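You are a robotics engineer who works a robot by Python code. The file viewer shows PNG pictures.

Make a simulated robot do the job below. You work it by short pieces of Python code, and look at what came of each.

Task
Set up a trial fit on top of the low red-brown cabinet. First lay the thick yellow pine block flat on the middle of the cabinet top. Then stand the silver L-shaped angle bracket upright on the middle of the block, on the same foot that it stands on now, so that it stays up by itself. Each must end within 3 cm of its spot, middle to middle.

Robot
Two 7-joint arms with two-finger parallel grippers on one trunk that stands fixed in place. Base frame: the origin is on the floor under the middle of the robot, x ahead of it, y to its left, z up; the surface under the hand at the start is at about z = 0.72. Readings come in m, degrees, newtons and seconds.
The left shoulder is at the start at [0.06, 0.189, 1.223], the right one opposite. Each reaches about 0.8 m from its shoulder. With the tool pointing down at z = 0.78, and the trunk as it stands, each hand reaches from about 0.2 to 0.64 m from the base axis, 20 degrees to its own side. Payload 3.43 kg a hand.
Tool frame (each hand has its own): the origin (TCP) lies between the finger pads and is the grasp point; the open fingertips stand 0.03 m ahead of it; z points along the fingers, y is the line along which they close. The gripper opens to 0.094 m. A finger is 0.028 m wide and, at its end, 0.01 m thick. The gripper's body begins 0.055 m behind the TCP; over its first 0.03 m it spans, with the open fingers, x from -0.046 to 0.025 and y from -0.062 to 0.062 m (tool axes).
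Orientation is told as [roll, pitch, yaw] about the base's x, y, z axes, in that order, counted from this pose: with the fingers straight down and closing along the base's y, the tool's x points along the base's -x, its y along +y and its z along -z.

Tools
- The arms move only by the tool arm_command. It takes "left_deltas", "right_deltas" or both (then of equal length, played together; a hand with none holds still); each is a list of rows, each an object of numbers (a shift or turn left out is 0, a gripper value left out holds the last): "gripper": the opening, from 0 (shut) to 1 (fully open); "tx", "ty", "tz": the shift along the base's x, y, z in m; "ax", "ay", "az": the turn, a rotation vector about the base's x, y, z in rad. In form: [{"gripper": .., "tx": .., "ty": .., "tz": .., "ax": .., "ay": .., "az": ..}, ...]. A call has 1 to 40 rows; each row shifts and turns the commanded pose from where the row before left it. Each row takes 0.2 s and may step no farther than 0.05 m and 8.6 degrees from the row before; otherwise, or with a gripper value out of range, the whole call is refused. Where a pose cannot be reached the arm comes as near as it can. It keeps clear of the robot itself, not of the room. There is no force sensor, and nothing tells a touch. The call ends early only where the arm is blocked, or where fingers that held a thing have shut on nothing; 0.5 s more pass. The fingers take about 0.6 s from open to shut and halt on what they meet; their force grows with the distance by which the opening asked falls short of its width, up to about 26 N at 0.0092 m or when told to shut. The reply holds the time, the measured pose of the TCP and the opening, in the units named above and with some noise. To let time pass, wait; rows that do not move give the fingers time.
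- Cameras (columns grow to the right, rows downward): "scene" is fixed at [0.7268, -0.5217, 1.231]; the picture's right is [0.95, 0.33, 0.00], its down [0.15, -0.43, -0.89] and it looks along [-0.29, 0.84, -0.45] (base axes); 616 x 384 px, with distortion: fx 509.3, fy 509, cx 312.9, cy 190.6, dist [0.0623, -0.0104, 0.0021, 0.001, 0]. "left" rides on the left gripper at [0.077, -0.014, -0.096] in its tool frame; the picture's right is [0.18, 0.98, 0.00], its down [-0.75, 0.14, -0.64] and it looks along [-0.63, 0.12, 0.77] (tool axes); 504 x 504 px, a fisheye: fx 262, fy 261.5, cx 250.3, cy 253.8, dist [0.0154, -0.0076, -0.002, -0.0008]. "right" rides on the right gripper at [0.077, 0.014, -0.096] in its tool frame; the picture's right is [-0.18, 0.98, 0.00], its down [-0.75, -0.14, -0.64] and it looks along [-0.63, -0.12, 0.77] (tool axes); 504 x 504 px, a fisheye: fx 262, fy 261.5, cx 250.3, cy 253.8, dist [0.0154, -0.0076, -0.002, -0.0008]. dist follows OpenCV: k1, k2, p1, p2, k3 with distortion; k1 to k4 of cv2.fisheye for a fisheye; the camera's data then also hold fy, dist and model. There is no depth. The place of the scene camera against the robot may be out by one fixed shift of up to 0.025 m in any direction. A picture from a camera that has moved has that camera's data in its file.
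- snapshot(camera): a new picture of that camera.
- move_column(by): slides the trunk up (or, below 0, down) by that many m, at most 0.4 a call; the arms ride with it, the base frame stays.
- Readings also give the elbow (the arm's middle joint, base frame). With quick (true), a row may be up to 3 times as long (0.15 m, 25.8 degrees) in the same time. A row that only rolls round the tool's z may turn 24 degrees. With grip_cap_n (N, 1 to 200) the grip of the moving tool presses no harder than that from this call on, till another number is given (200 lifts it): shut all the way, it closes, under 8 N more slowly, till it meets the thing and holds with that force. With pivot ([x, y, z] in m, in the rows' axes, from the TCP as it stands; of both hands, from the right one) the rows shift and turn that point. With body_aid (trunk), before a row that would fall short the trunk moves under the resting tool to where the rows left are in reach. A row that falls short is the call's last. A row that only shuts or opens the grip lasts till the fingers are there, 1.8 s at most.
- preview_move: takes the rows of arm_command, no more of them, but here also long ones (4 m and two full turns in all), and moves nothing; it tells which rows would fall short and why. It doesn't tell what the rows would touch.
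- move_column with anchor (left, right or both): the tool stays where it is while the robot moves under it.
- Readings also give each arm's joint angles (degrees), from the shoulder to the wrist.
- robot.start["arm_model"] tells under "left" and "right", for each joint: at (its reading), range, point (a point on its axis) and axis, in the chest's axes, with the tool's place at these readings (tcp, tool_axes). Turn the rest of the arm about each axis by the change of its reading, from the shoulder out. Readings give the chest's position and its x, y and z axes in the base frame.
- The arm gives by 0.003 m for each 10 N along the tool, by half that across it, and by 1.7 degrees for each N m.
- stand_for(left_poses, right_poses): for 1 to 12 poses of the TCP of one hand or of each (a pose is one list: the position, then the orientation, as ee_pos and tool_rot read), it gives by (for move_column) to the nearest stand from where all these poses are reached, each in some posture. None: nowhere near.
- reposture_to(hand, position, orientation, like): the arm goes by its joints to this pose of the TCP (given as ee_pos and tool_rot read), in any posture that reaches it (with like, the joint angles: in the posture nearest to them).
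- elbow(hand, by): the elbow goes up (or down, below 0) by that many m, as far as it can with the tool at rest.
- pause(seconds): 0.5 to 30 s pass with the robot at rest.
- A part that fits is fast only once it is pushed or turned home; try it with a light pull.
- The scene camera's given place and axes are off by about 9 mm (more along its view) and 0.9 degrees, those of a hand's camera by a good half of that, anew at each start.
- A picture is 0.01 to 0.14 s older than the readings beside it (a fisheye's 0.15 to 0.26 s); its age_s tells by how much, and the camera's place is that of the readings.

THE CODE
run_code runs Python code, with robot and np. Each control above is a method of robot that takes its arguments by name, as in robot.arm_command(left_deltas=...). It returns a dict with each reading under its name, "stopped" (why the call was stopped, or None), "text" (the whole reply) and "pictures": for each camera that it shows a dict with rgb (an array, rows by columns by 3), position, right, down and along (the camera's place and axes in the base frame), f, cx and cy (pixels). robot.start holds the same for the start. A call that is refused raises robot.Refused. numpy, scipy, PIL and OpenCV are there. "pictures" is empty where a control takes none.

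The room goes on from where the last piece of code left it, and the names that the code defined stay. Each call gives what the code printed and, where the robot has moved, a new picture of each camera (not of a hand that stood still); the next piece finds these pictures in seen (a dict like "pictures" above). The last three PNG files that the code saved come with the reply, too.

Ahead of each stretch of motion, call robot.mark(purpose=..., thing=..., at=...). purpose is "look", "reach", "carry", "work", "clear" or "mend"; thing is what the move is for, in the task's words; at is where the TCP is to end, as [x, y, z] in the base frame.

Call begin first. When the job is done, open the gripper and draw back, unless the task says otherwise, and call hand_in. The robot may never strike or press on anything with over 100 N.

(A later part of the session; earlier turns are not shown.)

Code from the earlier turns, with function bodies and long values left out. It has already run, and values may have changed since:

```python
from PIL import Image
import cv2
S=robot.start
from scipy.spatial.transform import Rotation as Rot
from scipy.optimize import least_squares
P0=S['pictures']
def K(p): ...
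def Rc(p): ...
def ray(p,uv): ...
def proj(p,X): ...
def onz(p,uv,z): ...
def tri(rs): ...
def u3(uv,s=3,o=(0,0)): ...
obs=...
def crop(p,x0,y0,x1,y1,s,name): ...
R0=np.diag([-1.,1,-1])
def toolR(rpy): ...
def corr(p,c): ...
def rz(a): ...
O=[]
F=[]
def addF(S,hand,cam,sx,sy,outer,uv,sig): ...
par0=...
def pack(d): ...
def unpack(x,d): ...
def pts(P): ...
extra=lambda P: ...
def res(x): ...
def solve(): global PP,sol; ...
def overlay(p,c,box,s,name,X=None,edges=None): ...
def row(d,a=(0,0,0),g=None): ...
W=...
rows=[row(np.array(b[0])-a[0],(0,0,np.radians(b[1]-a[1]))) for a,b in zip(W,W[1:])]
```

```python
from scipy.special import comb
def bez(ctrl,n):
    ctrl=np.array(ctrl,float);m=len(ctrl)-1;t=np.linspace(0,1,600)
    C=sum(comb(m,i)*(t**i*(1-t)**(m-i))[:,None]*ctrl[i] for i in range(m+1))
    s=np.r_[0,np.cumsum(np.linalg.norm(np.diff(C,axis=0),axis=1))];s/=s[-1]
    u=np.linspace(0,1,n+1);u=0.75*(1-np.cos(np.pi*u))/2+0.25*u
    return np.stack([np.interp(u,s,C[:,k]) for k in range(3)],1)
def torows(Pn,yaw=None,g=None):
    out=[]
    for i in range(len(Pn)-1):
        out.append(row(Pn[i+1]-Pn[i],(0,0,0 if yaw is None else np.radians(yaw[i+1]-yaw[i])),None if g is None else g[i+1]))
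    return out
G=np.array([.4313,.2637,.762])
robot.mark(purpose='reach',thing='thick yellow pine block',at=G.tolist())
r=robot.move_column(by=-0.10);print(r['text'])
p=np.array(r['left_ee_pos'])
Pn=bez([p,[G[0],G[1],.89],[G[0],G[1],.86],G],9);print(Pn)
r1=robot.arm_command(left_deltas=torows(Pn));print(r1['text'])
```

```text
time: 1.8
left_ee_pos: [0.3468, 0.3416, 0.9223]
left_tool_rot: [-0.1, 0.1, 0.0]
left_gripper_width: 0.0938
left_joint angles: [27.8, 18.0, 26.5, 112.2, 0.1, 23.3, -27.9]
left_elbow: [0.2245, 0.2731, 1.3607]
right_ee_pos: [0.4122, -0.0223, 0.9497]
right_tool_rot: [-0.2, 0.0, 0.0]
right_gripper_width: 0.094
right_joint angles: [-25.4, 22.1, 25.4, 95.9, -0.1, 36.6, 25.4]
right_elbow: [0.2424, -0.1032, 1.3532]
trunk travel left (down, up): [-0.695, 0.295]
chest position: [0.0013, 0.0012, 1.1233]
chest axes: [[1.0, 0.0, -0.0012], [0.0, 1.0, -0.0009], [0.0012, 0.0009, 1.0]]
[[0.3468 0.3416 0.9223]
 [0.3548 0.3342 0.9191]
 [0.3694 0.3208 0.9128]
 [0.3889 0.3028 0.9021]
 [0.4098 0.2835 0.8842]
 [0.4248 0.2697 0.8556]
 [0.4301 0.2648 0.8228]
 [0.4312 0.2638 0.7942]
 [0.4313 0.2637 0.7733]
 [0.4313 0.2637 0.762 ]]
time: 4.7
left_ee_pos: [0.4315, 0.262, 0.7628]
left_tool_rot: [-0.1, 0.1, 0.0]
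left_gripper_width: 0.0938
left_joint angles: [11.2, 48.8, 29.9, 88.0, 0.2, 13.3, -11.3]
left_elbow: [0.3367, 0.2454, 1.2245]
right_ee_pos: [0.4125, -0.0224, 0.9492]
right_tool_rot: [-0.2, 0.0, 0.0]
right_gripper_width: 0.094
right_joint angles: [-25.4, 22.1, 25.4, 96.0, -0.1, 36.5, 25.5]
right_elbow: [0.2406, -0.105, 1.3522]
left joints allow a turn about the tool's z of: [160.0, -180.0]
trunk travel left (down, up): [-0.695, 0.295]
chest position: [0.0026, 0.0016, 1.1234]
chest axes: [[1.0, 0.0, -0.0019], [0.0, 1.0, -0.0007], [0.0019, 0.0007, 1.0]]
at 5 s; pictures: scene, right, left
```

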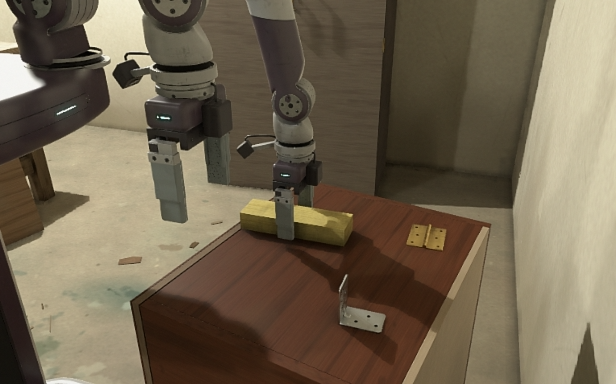

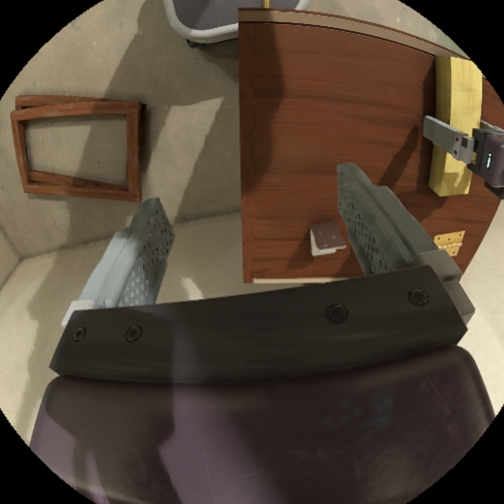

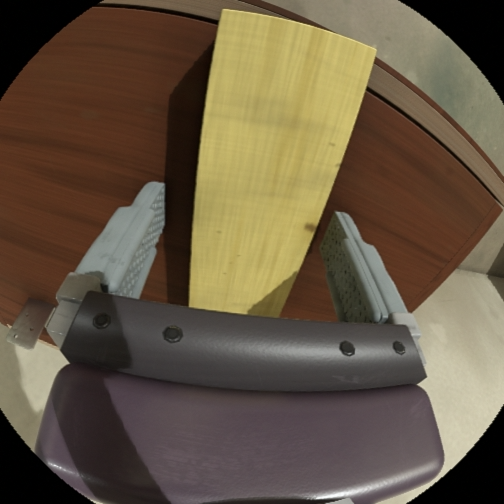

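```python
P1=dict(seen)
overlay(P1['left'],'left',(0,0,504,380),3,'c1.png')
overlay(P1['right'],'right',(220,0,504,300),5,'c2.png')
overlay(P1['scene'],'scene',(225,170,385,260),9,'c3.png')
```

```text
at 5 s; pictures: c1.png, c2.png, c3.png
```

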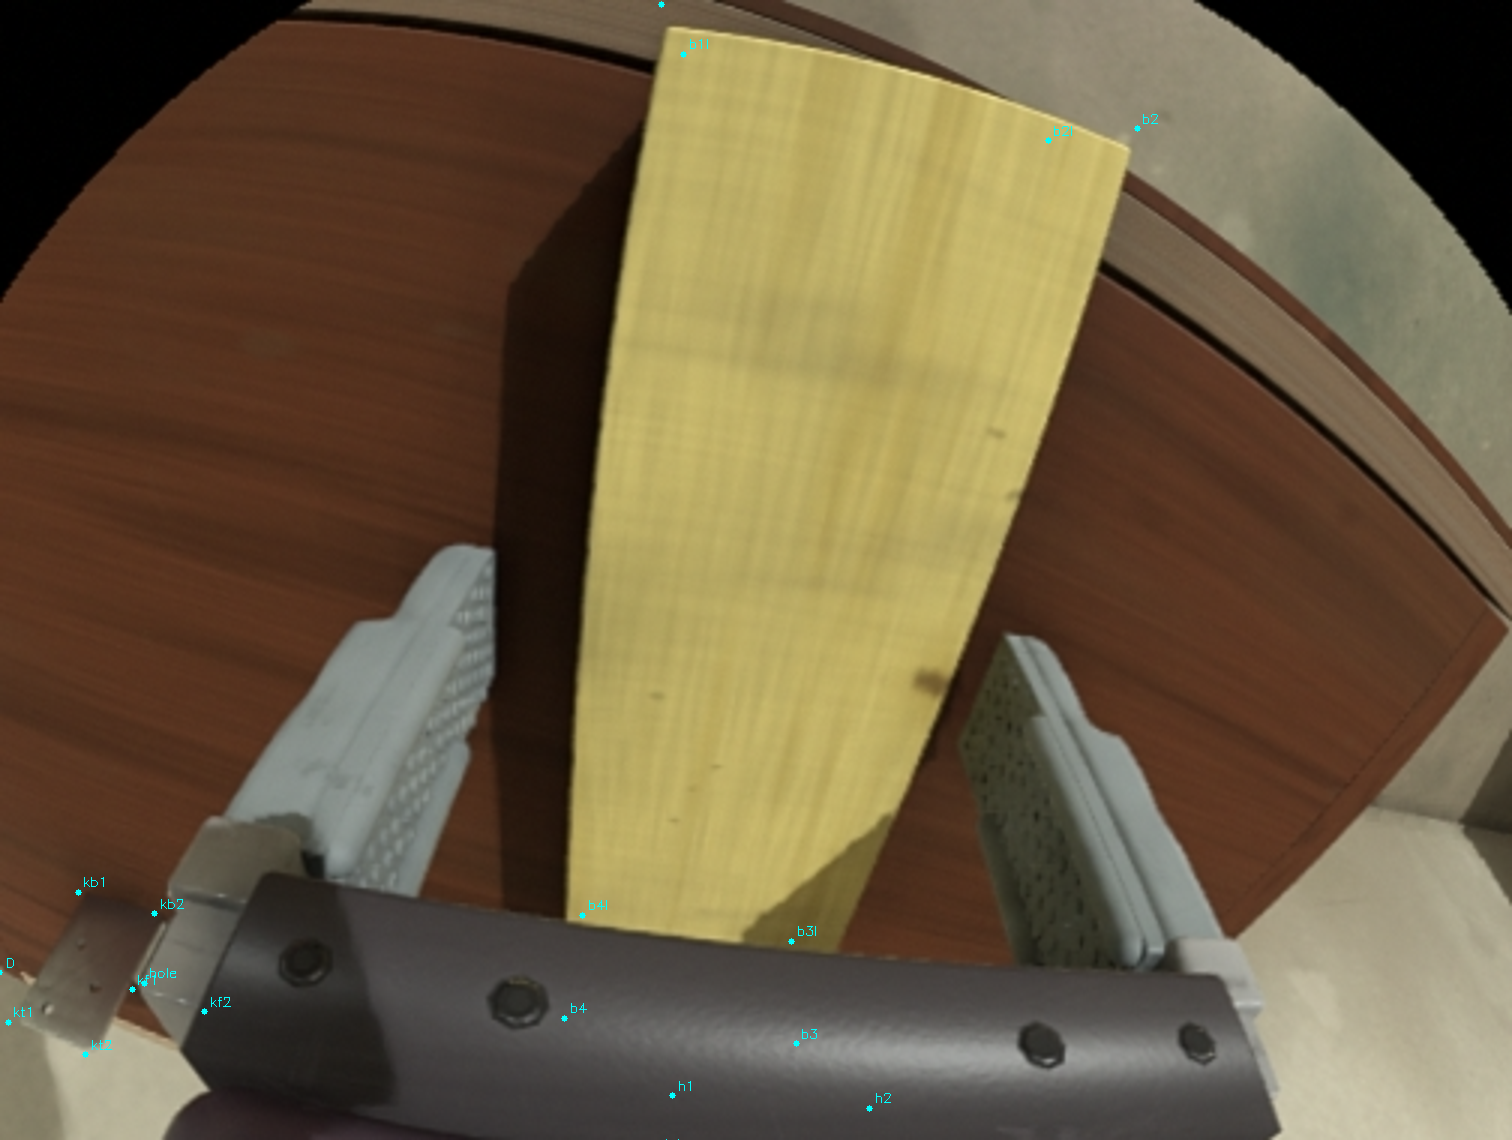

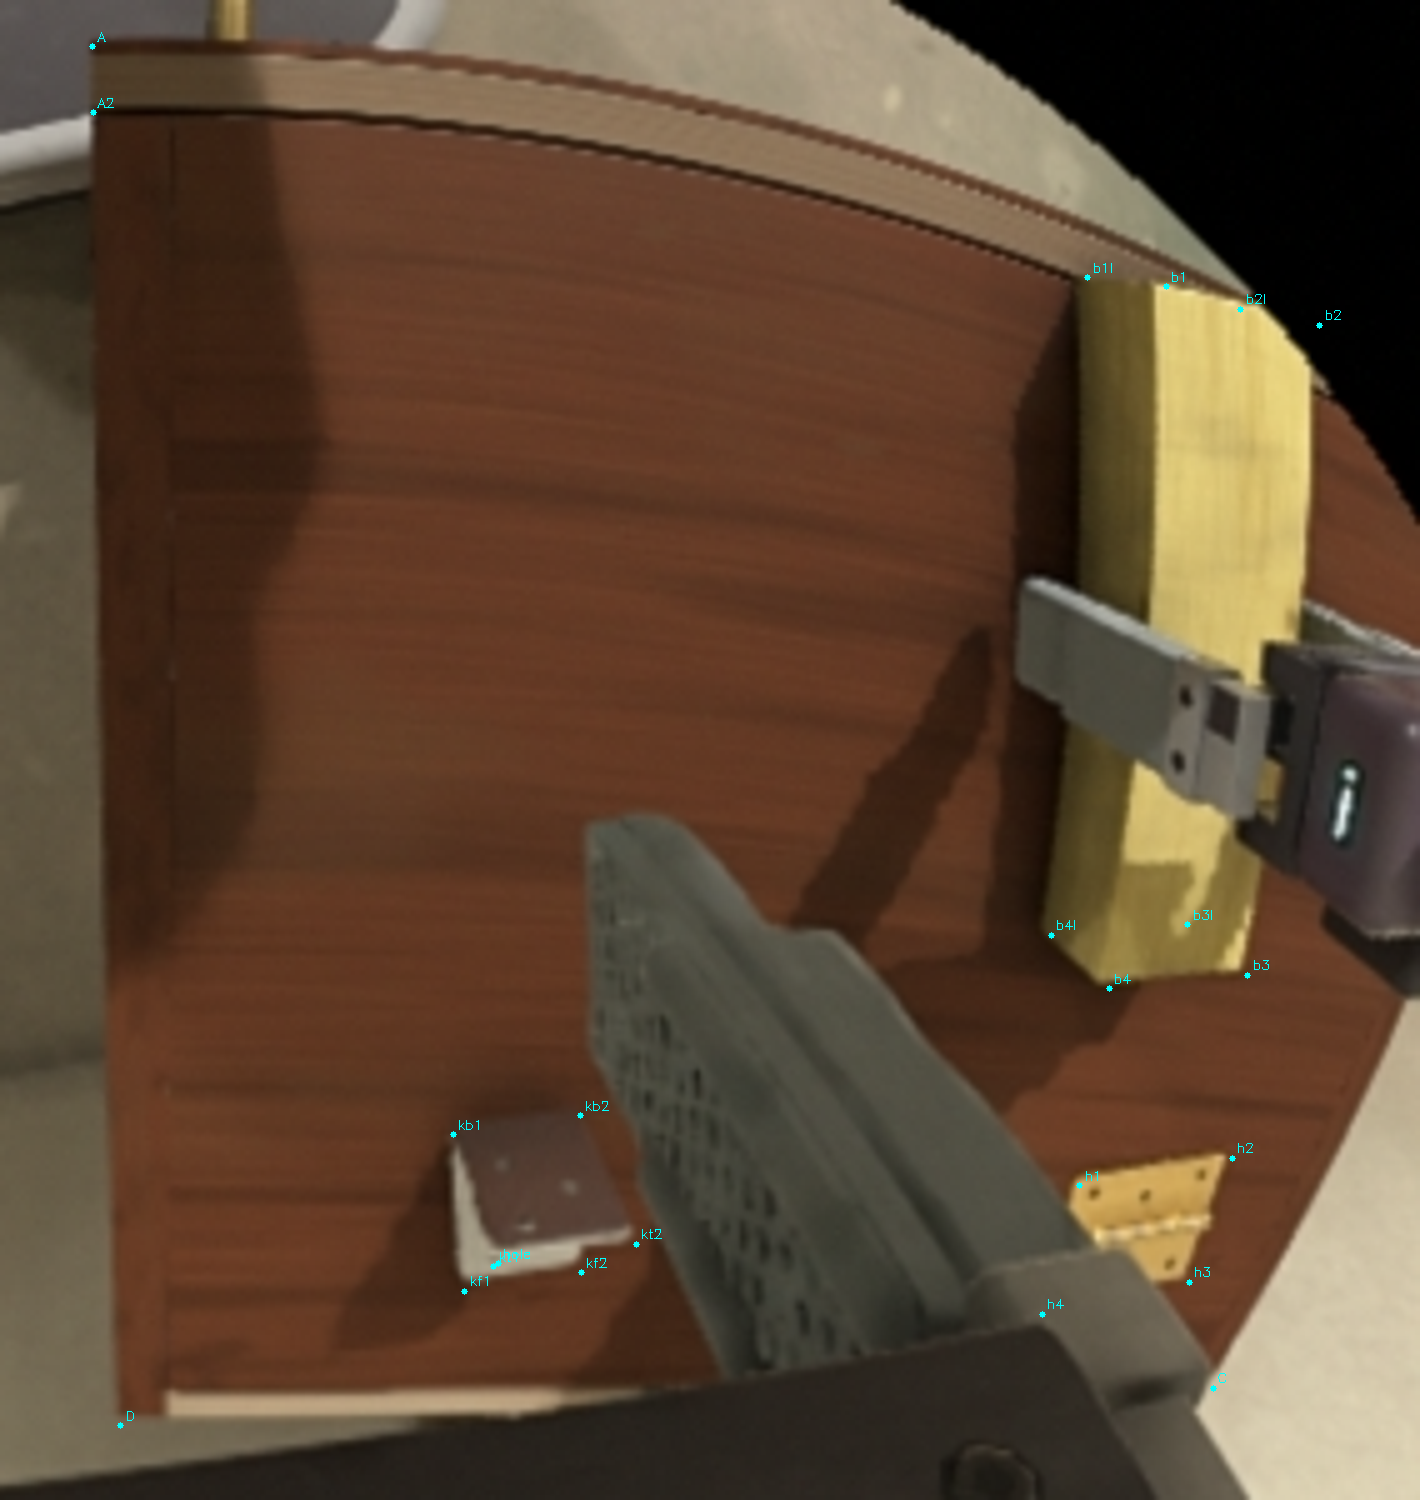

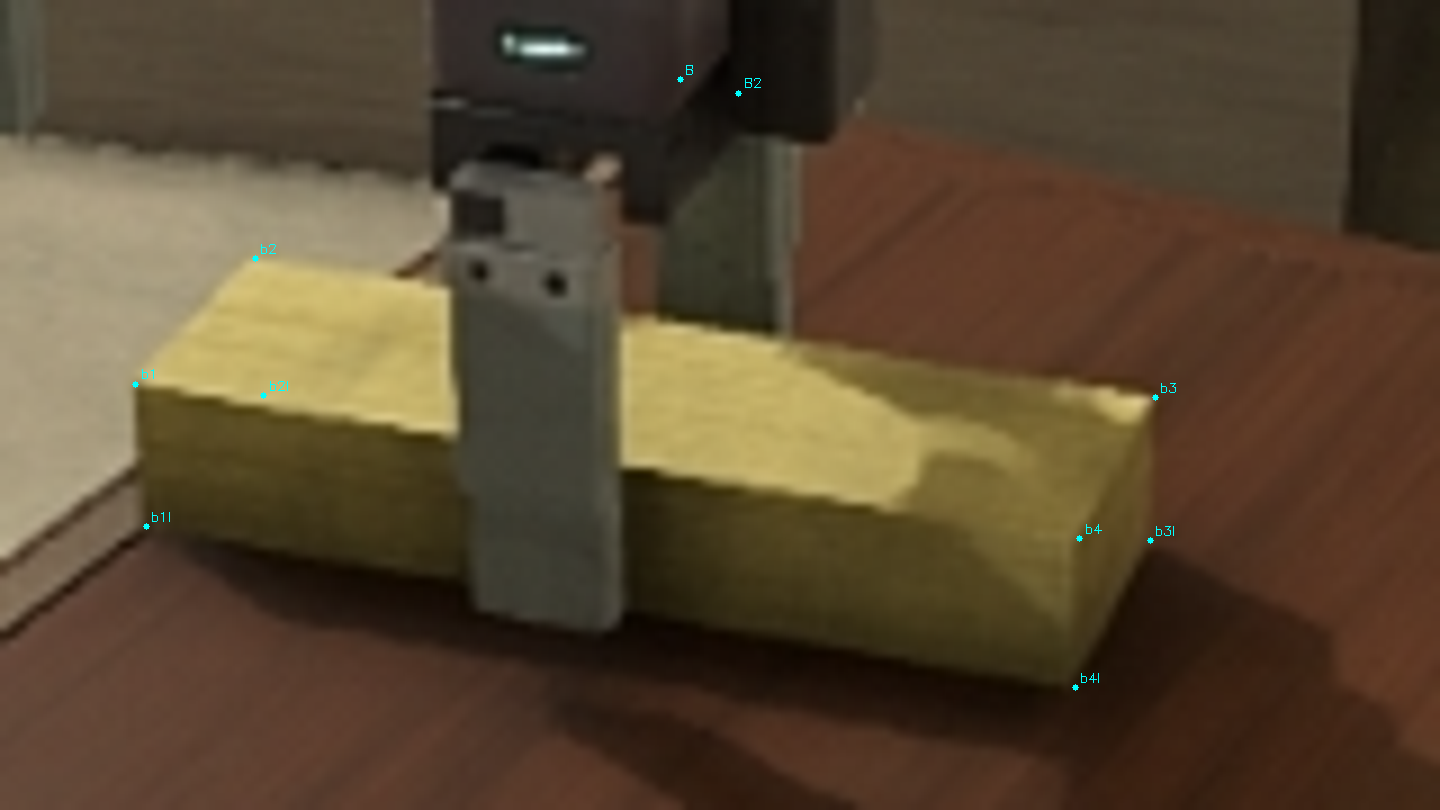

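```python
for n,uv in dict(b1=(667,26),b2=(1131,149),kt1=(20,1022),kt2=(95,1052),kb1=(85,893)).items(): O.append((P1['left'],'left',n,u3(uv),1.5))
for n,uv in dict(A=(92,45),A2=(92,113),D=(119,1415),b1l=(1078,278),b1=(1155,284),b4l=(1043,929),b4=(1100,983),b3=(1243,969),h1=(1072,1181),h2=(1227,1153),h3=(1186,1277),C=(1209,1383),kb1=(450,1130),kb2=(578,1108),kf1=(459,1280),kf2=(580,1260),kt2=(634,1233),kt1=(492,1252)).items(): O.append((P1['right'],'right',n,u3(uv,5,(220,0)),0.7))
S1=dict(r1);S1['pictures']=P1
addF(S1,'left','scene',1,-1,1,u3((472,610),9,(225,170)),.7)
addF(S1,'left','scene',-1,-1,0,u3((624,622),9,(225,170)),.7)
addF(S1,'left','right',1,-1,0,u3((1033,574),5,(220,0)),.8)
addF(S1,'left','right',-1,-1,1,u3((1014,680),5,(220,0)),.8)
solve()
x,y,z,a,L,Wd,dt=PP['cab'];print('mid incl door',x,y,'excl',np.array([x,y,z])+rz(a)@[dt/2,0,0])
```

```text
scene [-0.0016  0.0131  0.0355  0.0108  0.0114  0.0076] +- [0.0021 0.0016 0.0021 0.0017 0.0024 0.0019]
left [ 0.0002 -0.0008  0.0025 -0.0024  0.0053  0.005 ] +- [0.0007 0.0009 0.0011 0.0019 0.0023 0.0023]
right [ 0.0015  0.0047  0.008  -0.0053 -0.0035  0.0085] +- [0.0008 0.0009 0.0012 0.0023 0.0026 0.002 ]
cab [ 0.5208  0.1968  0.7205 -0.1908  0.414   0.4913  0.017 ] +- [0.0008 0.0008 0.0013 0.0026 0.0013 0.0013 0.0007]
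blk [0.4319 0.2654 0.0022 0.1979 0.059  0.0337] +- [0.0006 0.0007 0.0043 0.0007 0.0006 0.0007]
hin [0.6638 0.3111 0.0126 0.0625 0.0773] +- [0.0009 0.0012 0.0097 0.0009 0.0011]
brk [ 0.5747  0.0591  0.0028  0.06    0.0395  0.0589  0.051  -0.0083] +- [0.0008 0.0007 0.0102 0.0008 0.0006 0.0007 0.0009 0.001 ]
fin [0.014  0.0297] +- [0.0003 0.001 ]
rms 0.8470917870604572
29 right b1l [-2.1006 -0.5968]
45 scene kb1 [-2.3357  0.4508]
88 right [ 0.4128 -0.021   1.0483] [-2.1853 -0.858 ]
97 scene [ 0.4128 -0.021   1.0483] [-2.0929  0.4643]
98 scene [ 0.4128 -0.021   1.0483] [-3.0178  0.755 ]
103 right [0.4315 0.262  0.7628] [4.1362 1.8189]
104 right [0.4315 0.262  0.7628] [2.348  0.1043]
mid incl door 0.5207670542797985 0.19681787862186706 excl [0.5291 0.1952 0.7205]
at 5 s; pictures: none, as the robot has not moved
```

```python
r=robot.arm_command(left_deltas=[row((0,.002,-.003),g=.8),row((0,0,0),g=0)]);print(r['text'])
if r['stopped'] is None and .05<r['left_gripper_width']<.064:
    p=np.array(r['left_ee_pos']);zg=p[2]
    T=np.array([.525,.196,zg])
    robot.mark(purpose='carry',thing='thick yellow pine block',at=T.tolist())
    Pn=bez([p,p+[0,0,.055],T+[0,0,.055],T],10);print(Pn)
    r2=robot.arm_command(left_deltas=torows(Pn));print(r2['text'])
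```

```text
time: 5.8
left_ee_pos: [0.4312, 0.2648, 0.7612]
left_tool_rot: [-0.1, 0.1, 0.0]
left_gripper_width: 0.0595
left_joint angles: [11.5, 49.3, 29.9, 87.6, 0.7, 13.2, -12.1]
left_elbow: [0.3368, 0.2457, 1.2205]
right_ee_pos: [0.4131, -0.0226, 0.9483]
right_tool_rot: [-0.2, 0.0, 0.0]
right_gripper_width: 0.094
right_joint angles: [-25.4, 22.1, 25.4, 96.0, -0.1, 36.5, 25.5]
right_elbow: [0.2422, -0.1043, 1.353]
left joints allow a turn about the tool's z of: [160.0, -180.0]
trunk travel left (down, up): [-0.695, 0.295]
chest position: [0.0023, 0.0014, 1.1235]
chest axes: [[1.0, 0.0, -0.0016], [0.0, 1.0, -0.0005], [0.0016, 0.0005, 1.0]]
[[0.4312 0.2648 0.7612]
 [0.4317 0.2644 0.768 ]
 [0.4354 0.2617 0.7795]
 [0.4451 0.2546 0.7915]
 [0.4603 0.2435 0.7997]
 [0.4781 0.2304 0.8024]
 [0.4959 0.2173 0.7997]
 [0.5111 0.2062 0.7915]
 [0.5208 0.1991 0.7795]
 [0.5245 0.1964 0.768 ]
 [0.525  0.196  0.7612]]
time: 8.2
left_ee_pos: [0.5251, 0.1949, 0.7616]
left_tool_rot: [0.0, 0.1, 0.0]
left_gripper_width: 0.0596
left_joint angles: [0.7, 61.8, 19.9, 69.1, 0.2, 29.1, -0.8]
left_elbow: [0.3611, 0.1918, 1.1876]
right_ee_pos: [0.4129, -0.0226, 0.9485]
right_tool_rot: [-0.2, 0.0, 0.0]
right_gripper_width: 0.094
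right_joint angles: [-25.4, 22.0, 25.4, 96.1, -0.1, 36.5, 25.5]
right_elbow: [0.2416, -0.1009, 1.3519]
left joints allow a turn about the tool's z of: [170.0, -170.0]
trunk travel left (down, up): [-0.695, 0.295]
chest position: [0.0027, 0.0014, 1.1235]
chest axes: [[1.0, 0.0, -0.0019], [0.0, 1.0, -0.0005], [0.0019, 0.0005, 1.0]]
at 8 s; pictures: scene, left
```

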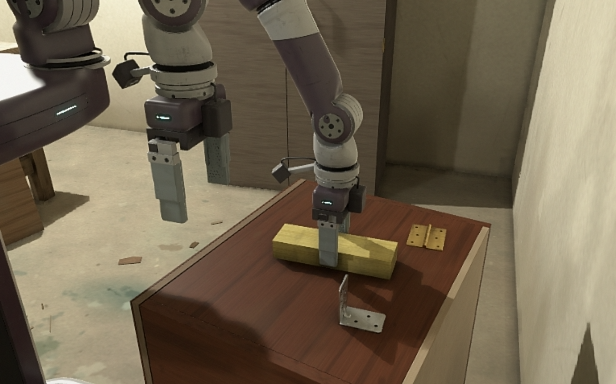

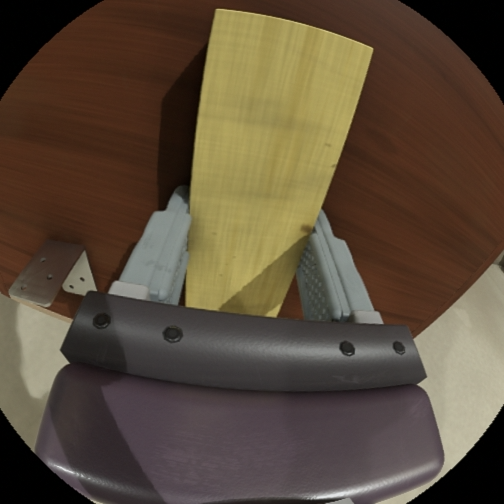

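```python
P2=dict(seen);P2['right']=robot.snapshot(camera='right')['pictures']['right']
par0['blk2']=np.array([.5257,.195,0.]);PP['blk2']=par0['blk2']
X={k:v for k,v in pts(PP).items() if k[0] in 'nk' or k=='hole'}
overlay(P2['left'],'left',(0,225,110,320),10,'c1.png',X)
overlay(P2['right'],'right',(290,80,504,280),6,'c2.png',X)
overlay(P2['scene'],'scene',(260,200,420,340),9,'c3.png',X)
```

```text
at 8 s; pictures: c1.png, c2.png, c3.png
```

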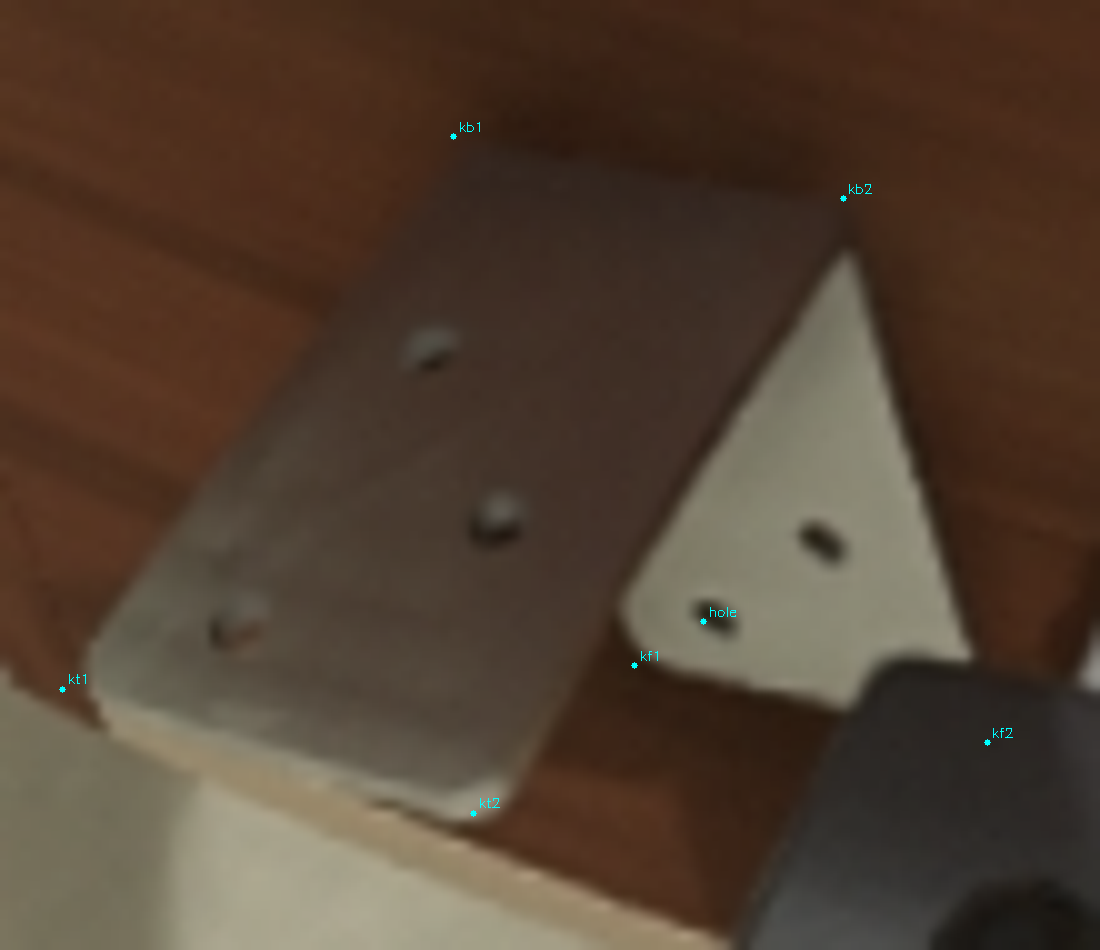

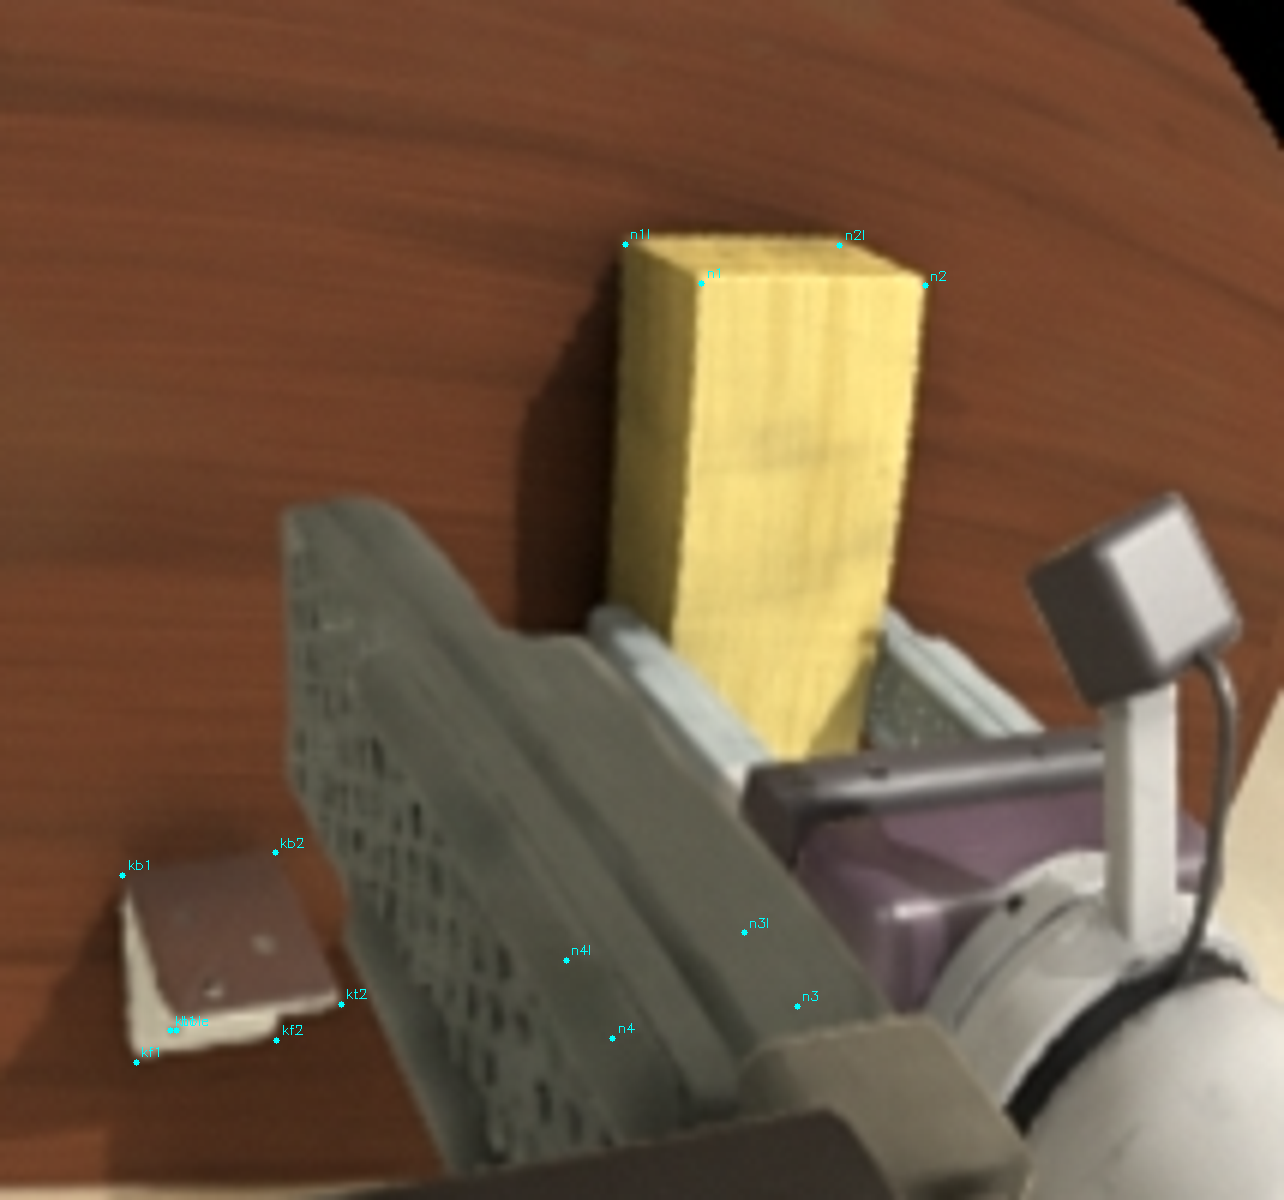

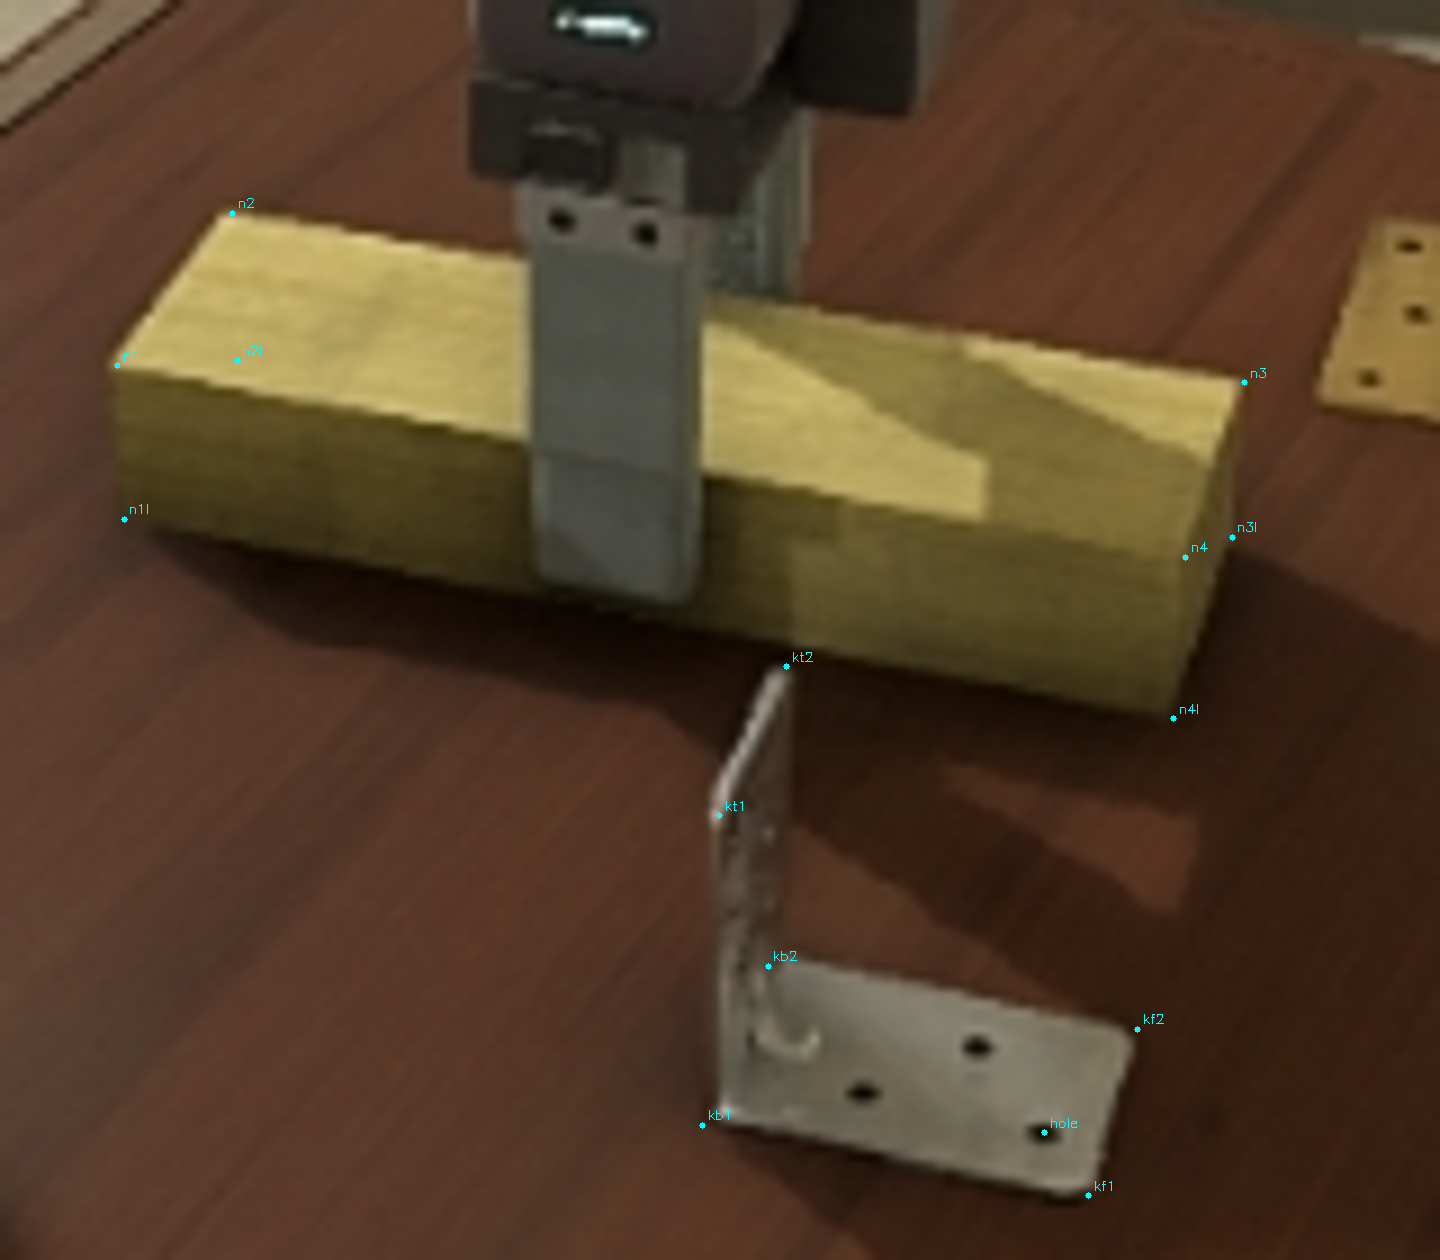

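```python
T=np.array([.525,.196,.7612]);B=np.array([.576,.0595,.771])
U=T+[0,0,.04]
n=15
Pn=bez([U,U+[0,0,.05],[B[0],B[1],.85],[B[0],B[1],.85],[B[0],B[1],.84],B],n)
st=np.r_[0,5,8.5*np.ones(9),5.5,3,0,0,0];yaw=-np.cumsum(st)
g=np.interp(np.arange(n+1),[0,2,8,n],[.9,.9,.45,.45])
# time the path so that the turn is all but done before the tips pass the leg's top
D=bez([U,U+[0,0,.05],[B[0],B[1],.85],[B[0],B[1],.85],[B[0],B[1],.84],B],400)
s=np.r_[0,np.cumsum(np.linalg.norm(np.diff(D,axis=0),axis=1))]
w=np.r_[0,.6,1,1.1,1.15,1.15,1.15,1.15,1.1,1.05,1,.9,.9,.9,.7,.4];w=np.cumsum(w)/w.sum()*s[-1]
Pn=np.stack([np.interp(w,s,D[:,k]) for k in range(3)],1)
print(np.c_[Pn,yaw,g])
Rp=np.vstack([bez([[0,0,0],[-.01,-.08,0]],7),np.tile([-.01,-.08,0],(n-7,1))])
L=torows(Pn,yaw,g);Rr=torows(Rp)
C=[row((0,0,0),g=.9),row((0,0,.015)),row((0,0,.025))]
pv=robot.preview_move(left_deltas=C+L,right_deltas=[row((0,0,0))]*3+Rr)['text'];print(pv)
if pv.startswith('every row'):
    robot.mark(purpose='clear',thing='thick yellow pine block',at=U.tolist())
    r=robot.arm_command(left_deltas=C);print(r['stopped'],r['left_ee_pos'],r['left_gripper_width'])
    if r['stopped'] is None:
        robot.mark(purpose='reach',thing='silver L-shaped angle bracket',at=B.tolist())
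        r3=robot.arm_command(left_deltas=L,right_deltas=Rr);print(r3['text'])
```

```text
[[  0.525    0.196    0.8012  -0.       0.9   ]
 [  0.5257   0.194    0.8103  -5.       0.9   ]
 [  0.5294   0.1843   0.822  -13.5      0.9   ]
 [  0.5347   0.1702   0.8304 -22.       0.825 ]
 [  0.5406   0.1541   0.8364 -30.5      0.75  ]
 [  0.5468   0.1376   0.8406 -39.       0.675 ]
 [  0.5531   0.1209   0.8434 -47.5      0.6   ]
 [  0.5594   0.104    0.845  -56.       0.525 ]
 [  0.5654   0.0878   0.8449 -64.5      0.45  ]
 [  0.5711   0.0727   0.8415 -73.       0.45  ]
 [  0.5748   0.0626   0.8306 -81.5      0.45  ]
 [  0.5758   0.0601   0.8167 -87.       0.45  ]
 [  0.576    0.0596   0.8025 -90.       0.45  ]
 [  0.576    0.0595   0.7883 -90.       0.45  ]
 [  0.576    0.0595   0.7773 -90.       0.45  ]
 [  0.576    0.0595   0.771  -90.       0.45  ]]
every row is in reach
None [0.5257, 0.1954, 0.8002] 0.0848
time: 13.6
left_ee_pos: [0.5757, 0.059, 0.7698]
left_tool_rot: [0.1, 0.0, -90.1]
left_gripper_width: 0.0424
left_joint angles: [-14.2, 75.0, 10.1, 49.9, -0.1, 44.8, -75.8]
left_elbow: [0.3636, 0.1142, 1.1451]
right_ee_pos: [0.4006, -0.1028, 0.9512]
right_tool_rot: [-0.2, 0.0, 0.0]
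right_gripper_width: 0.094
right_joint angles: [-14.3, 15.4, 28.3, 104.2, -0.1, 32.2, 14.4]
right_elbow: [0.2305, -0.1468, 1.3678]
left joints allow a turn about the tool's z of: [90.0, -240.0]
right joints allow a turn about the tool's z of: [150.0, -180.0]
trunk travel left (down, up): [-0.695, 0.295]
chest position: [0.0027, 0.0003, 1.1221]
chest axes: [[1.0, 0.0, -0.0021], [0.0, 1.0, 0.0002], [0.0021, -0.0002, 1.0]]
at 14 s; pictures: scene, right, left
```

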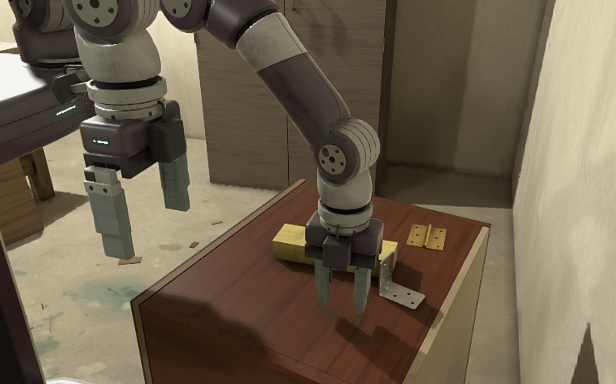

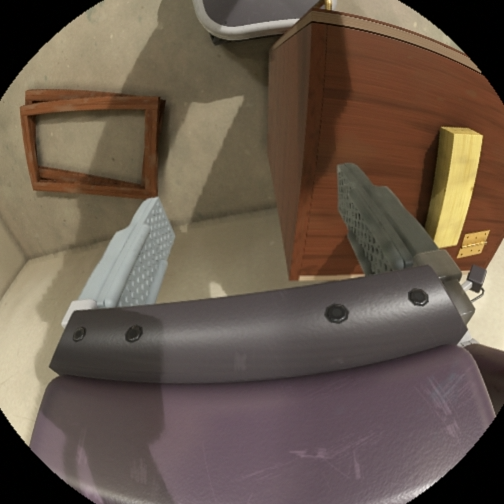

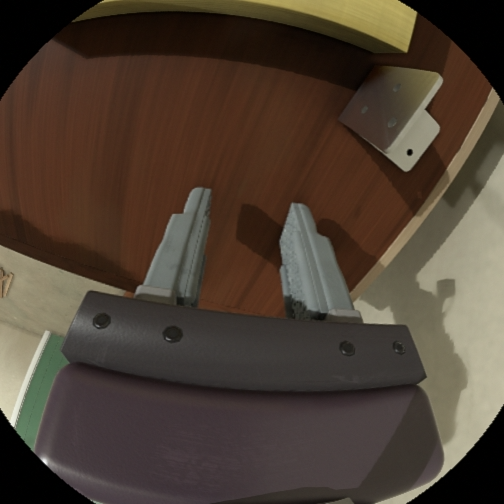

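```python
P3=dict(seen)
X={k:v for k,v in pts(PP).items() if k[0] in 'nhCD' and k!='hole'}
overlay(P3['left'],'left',(320,0,480,190),7,'c1.png',X)
overlay(P3['right'],'right',(380,100,504,300),6,'c2.png',X)
overlay(P3['scene'],'scene',(260,200,460,340),8,'c3.png',X)
```

```text
at 14 s; pictures: c1.png, c2.png, c3.png
```

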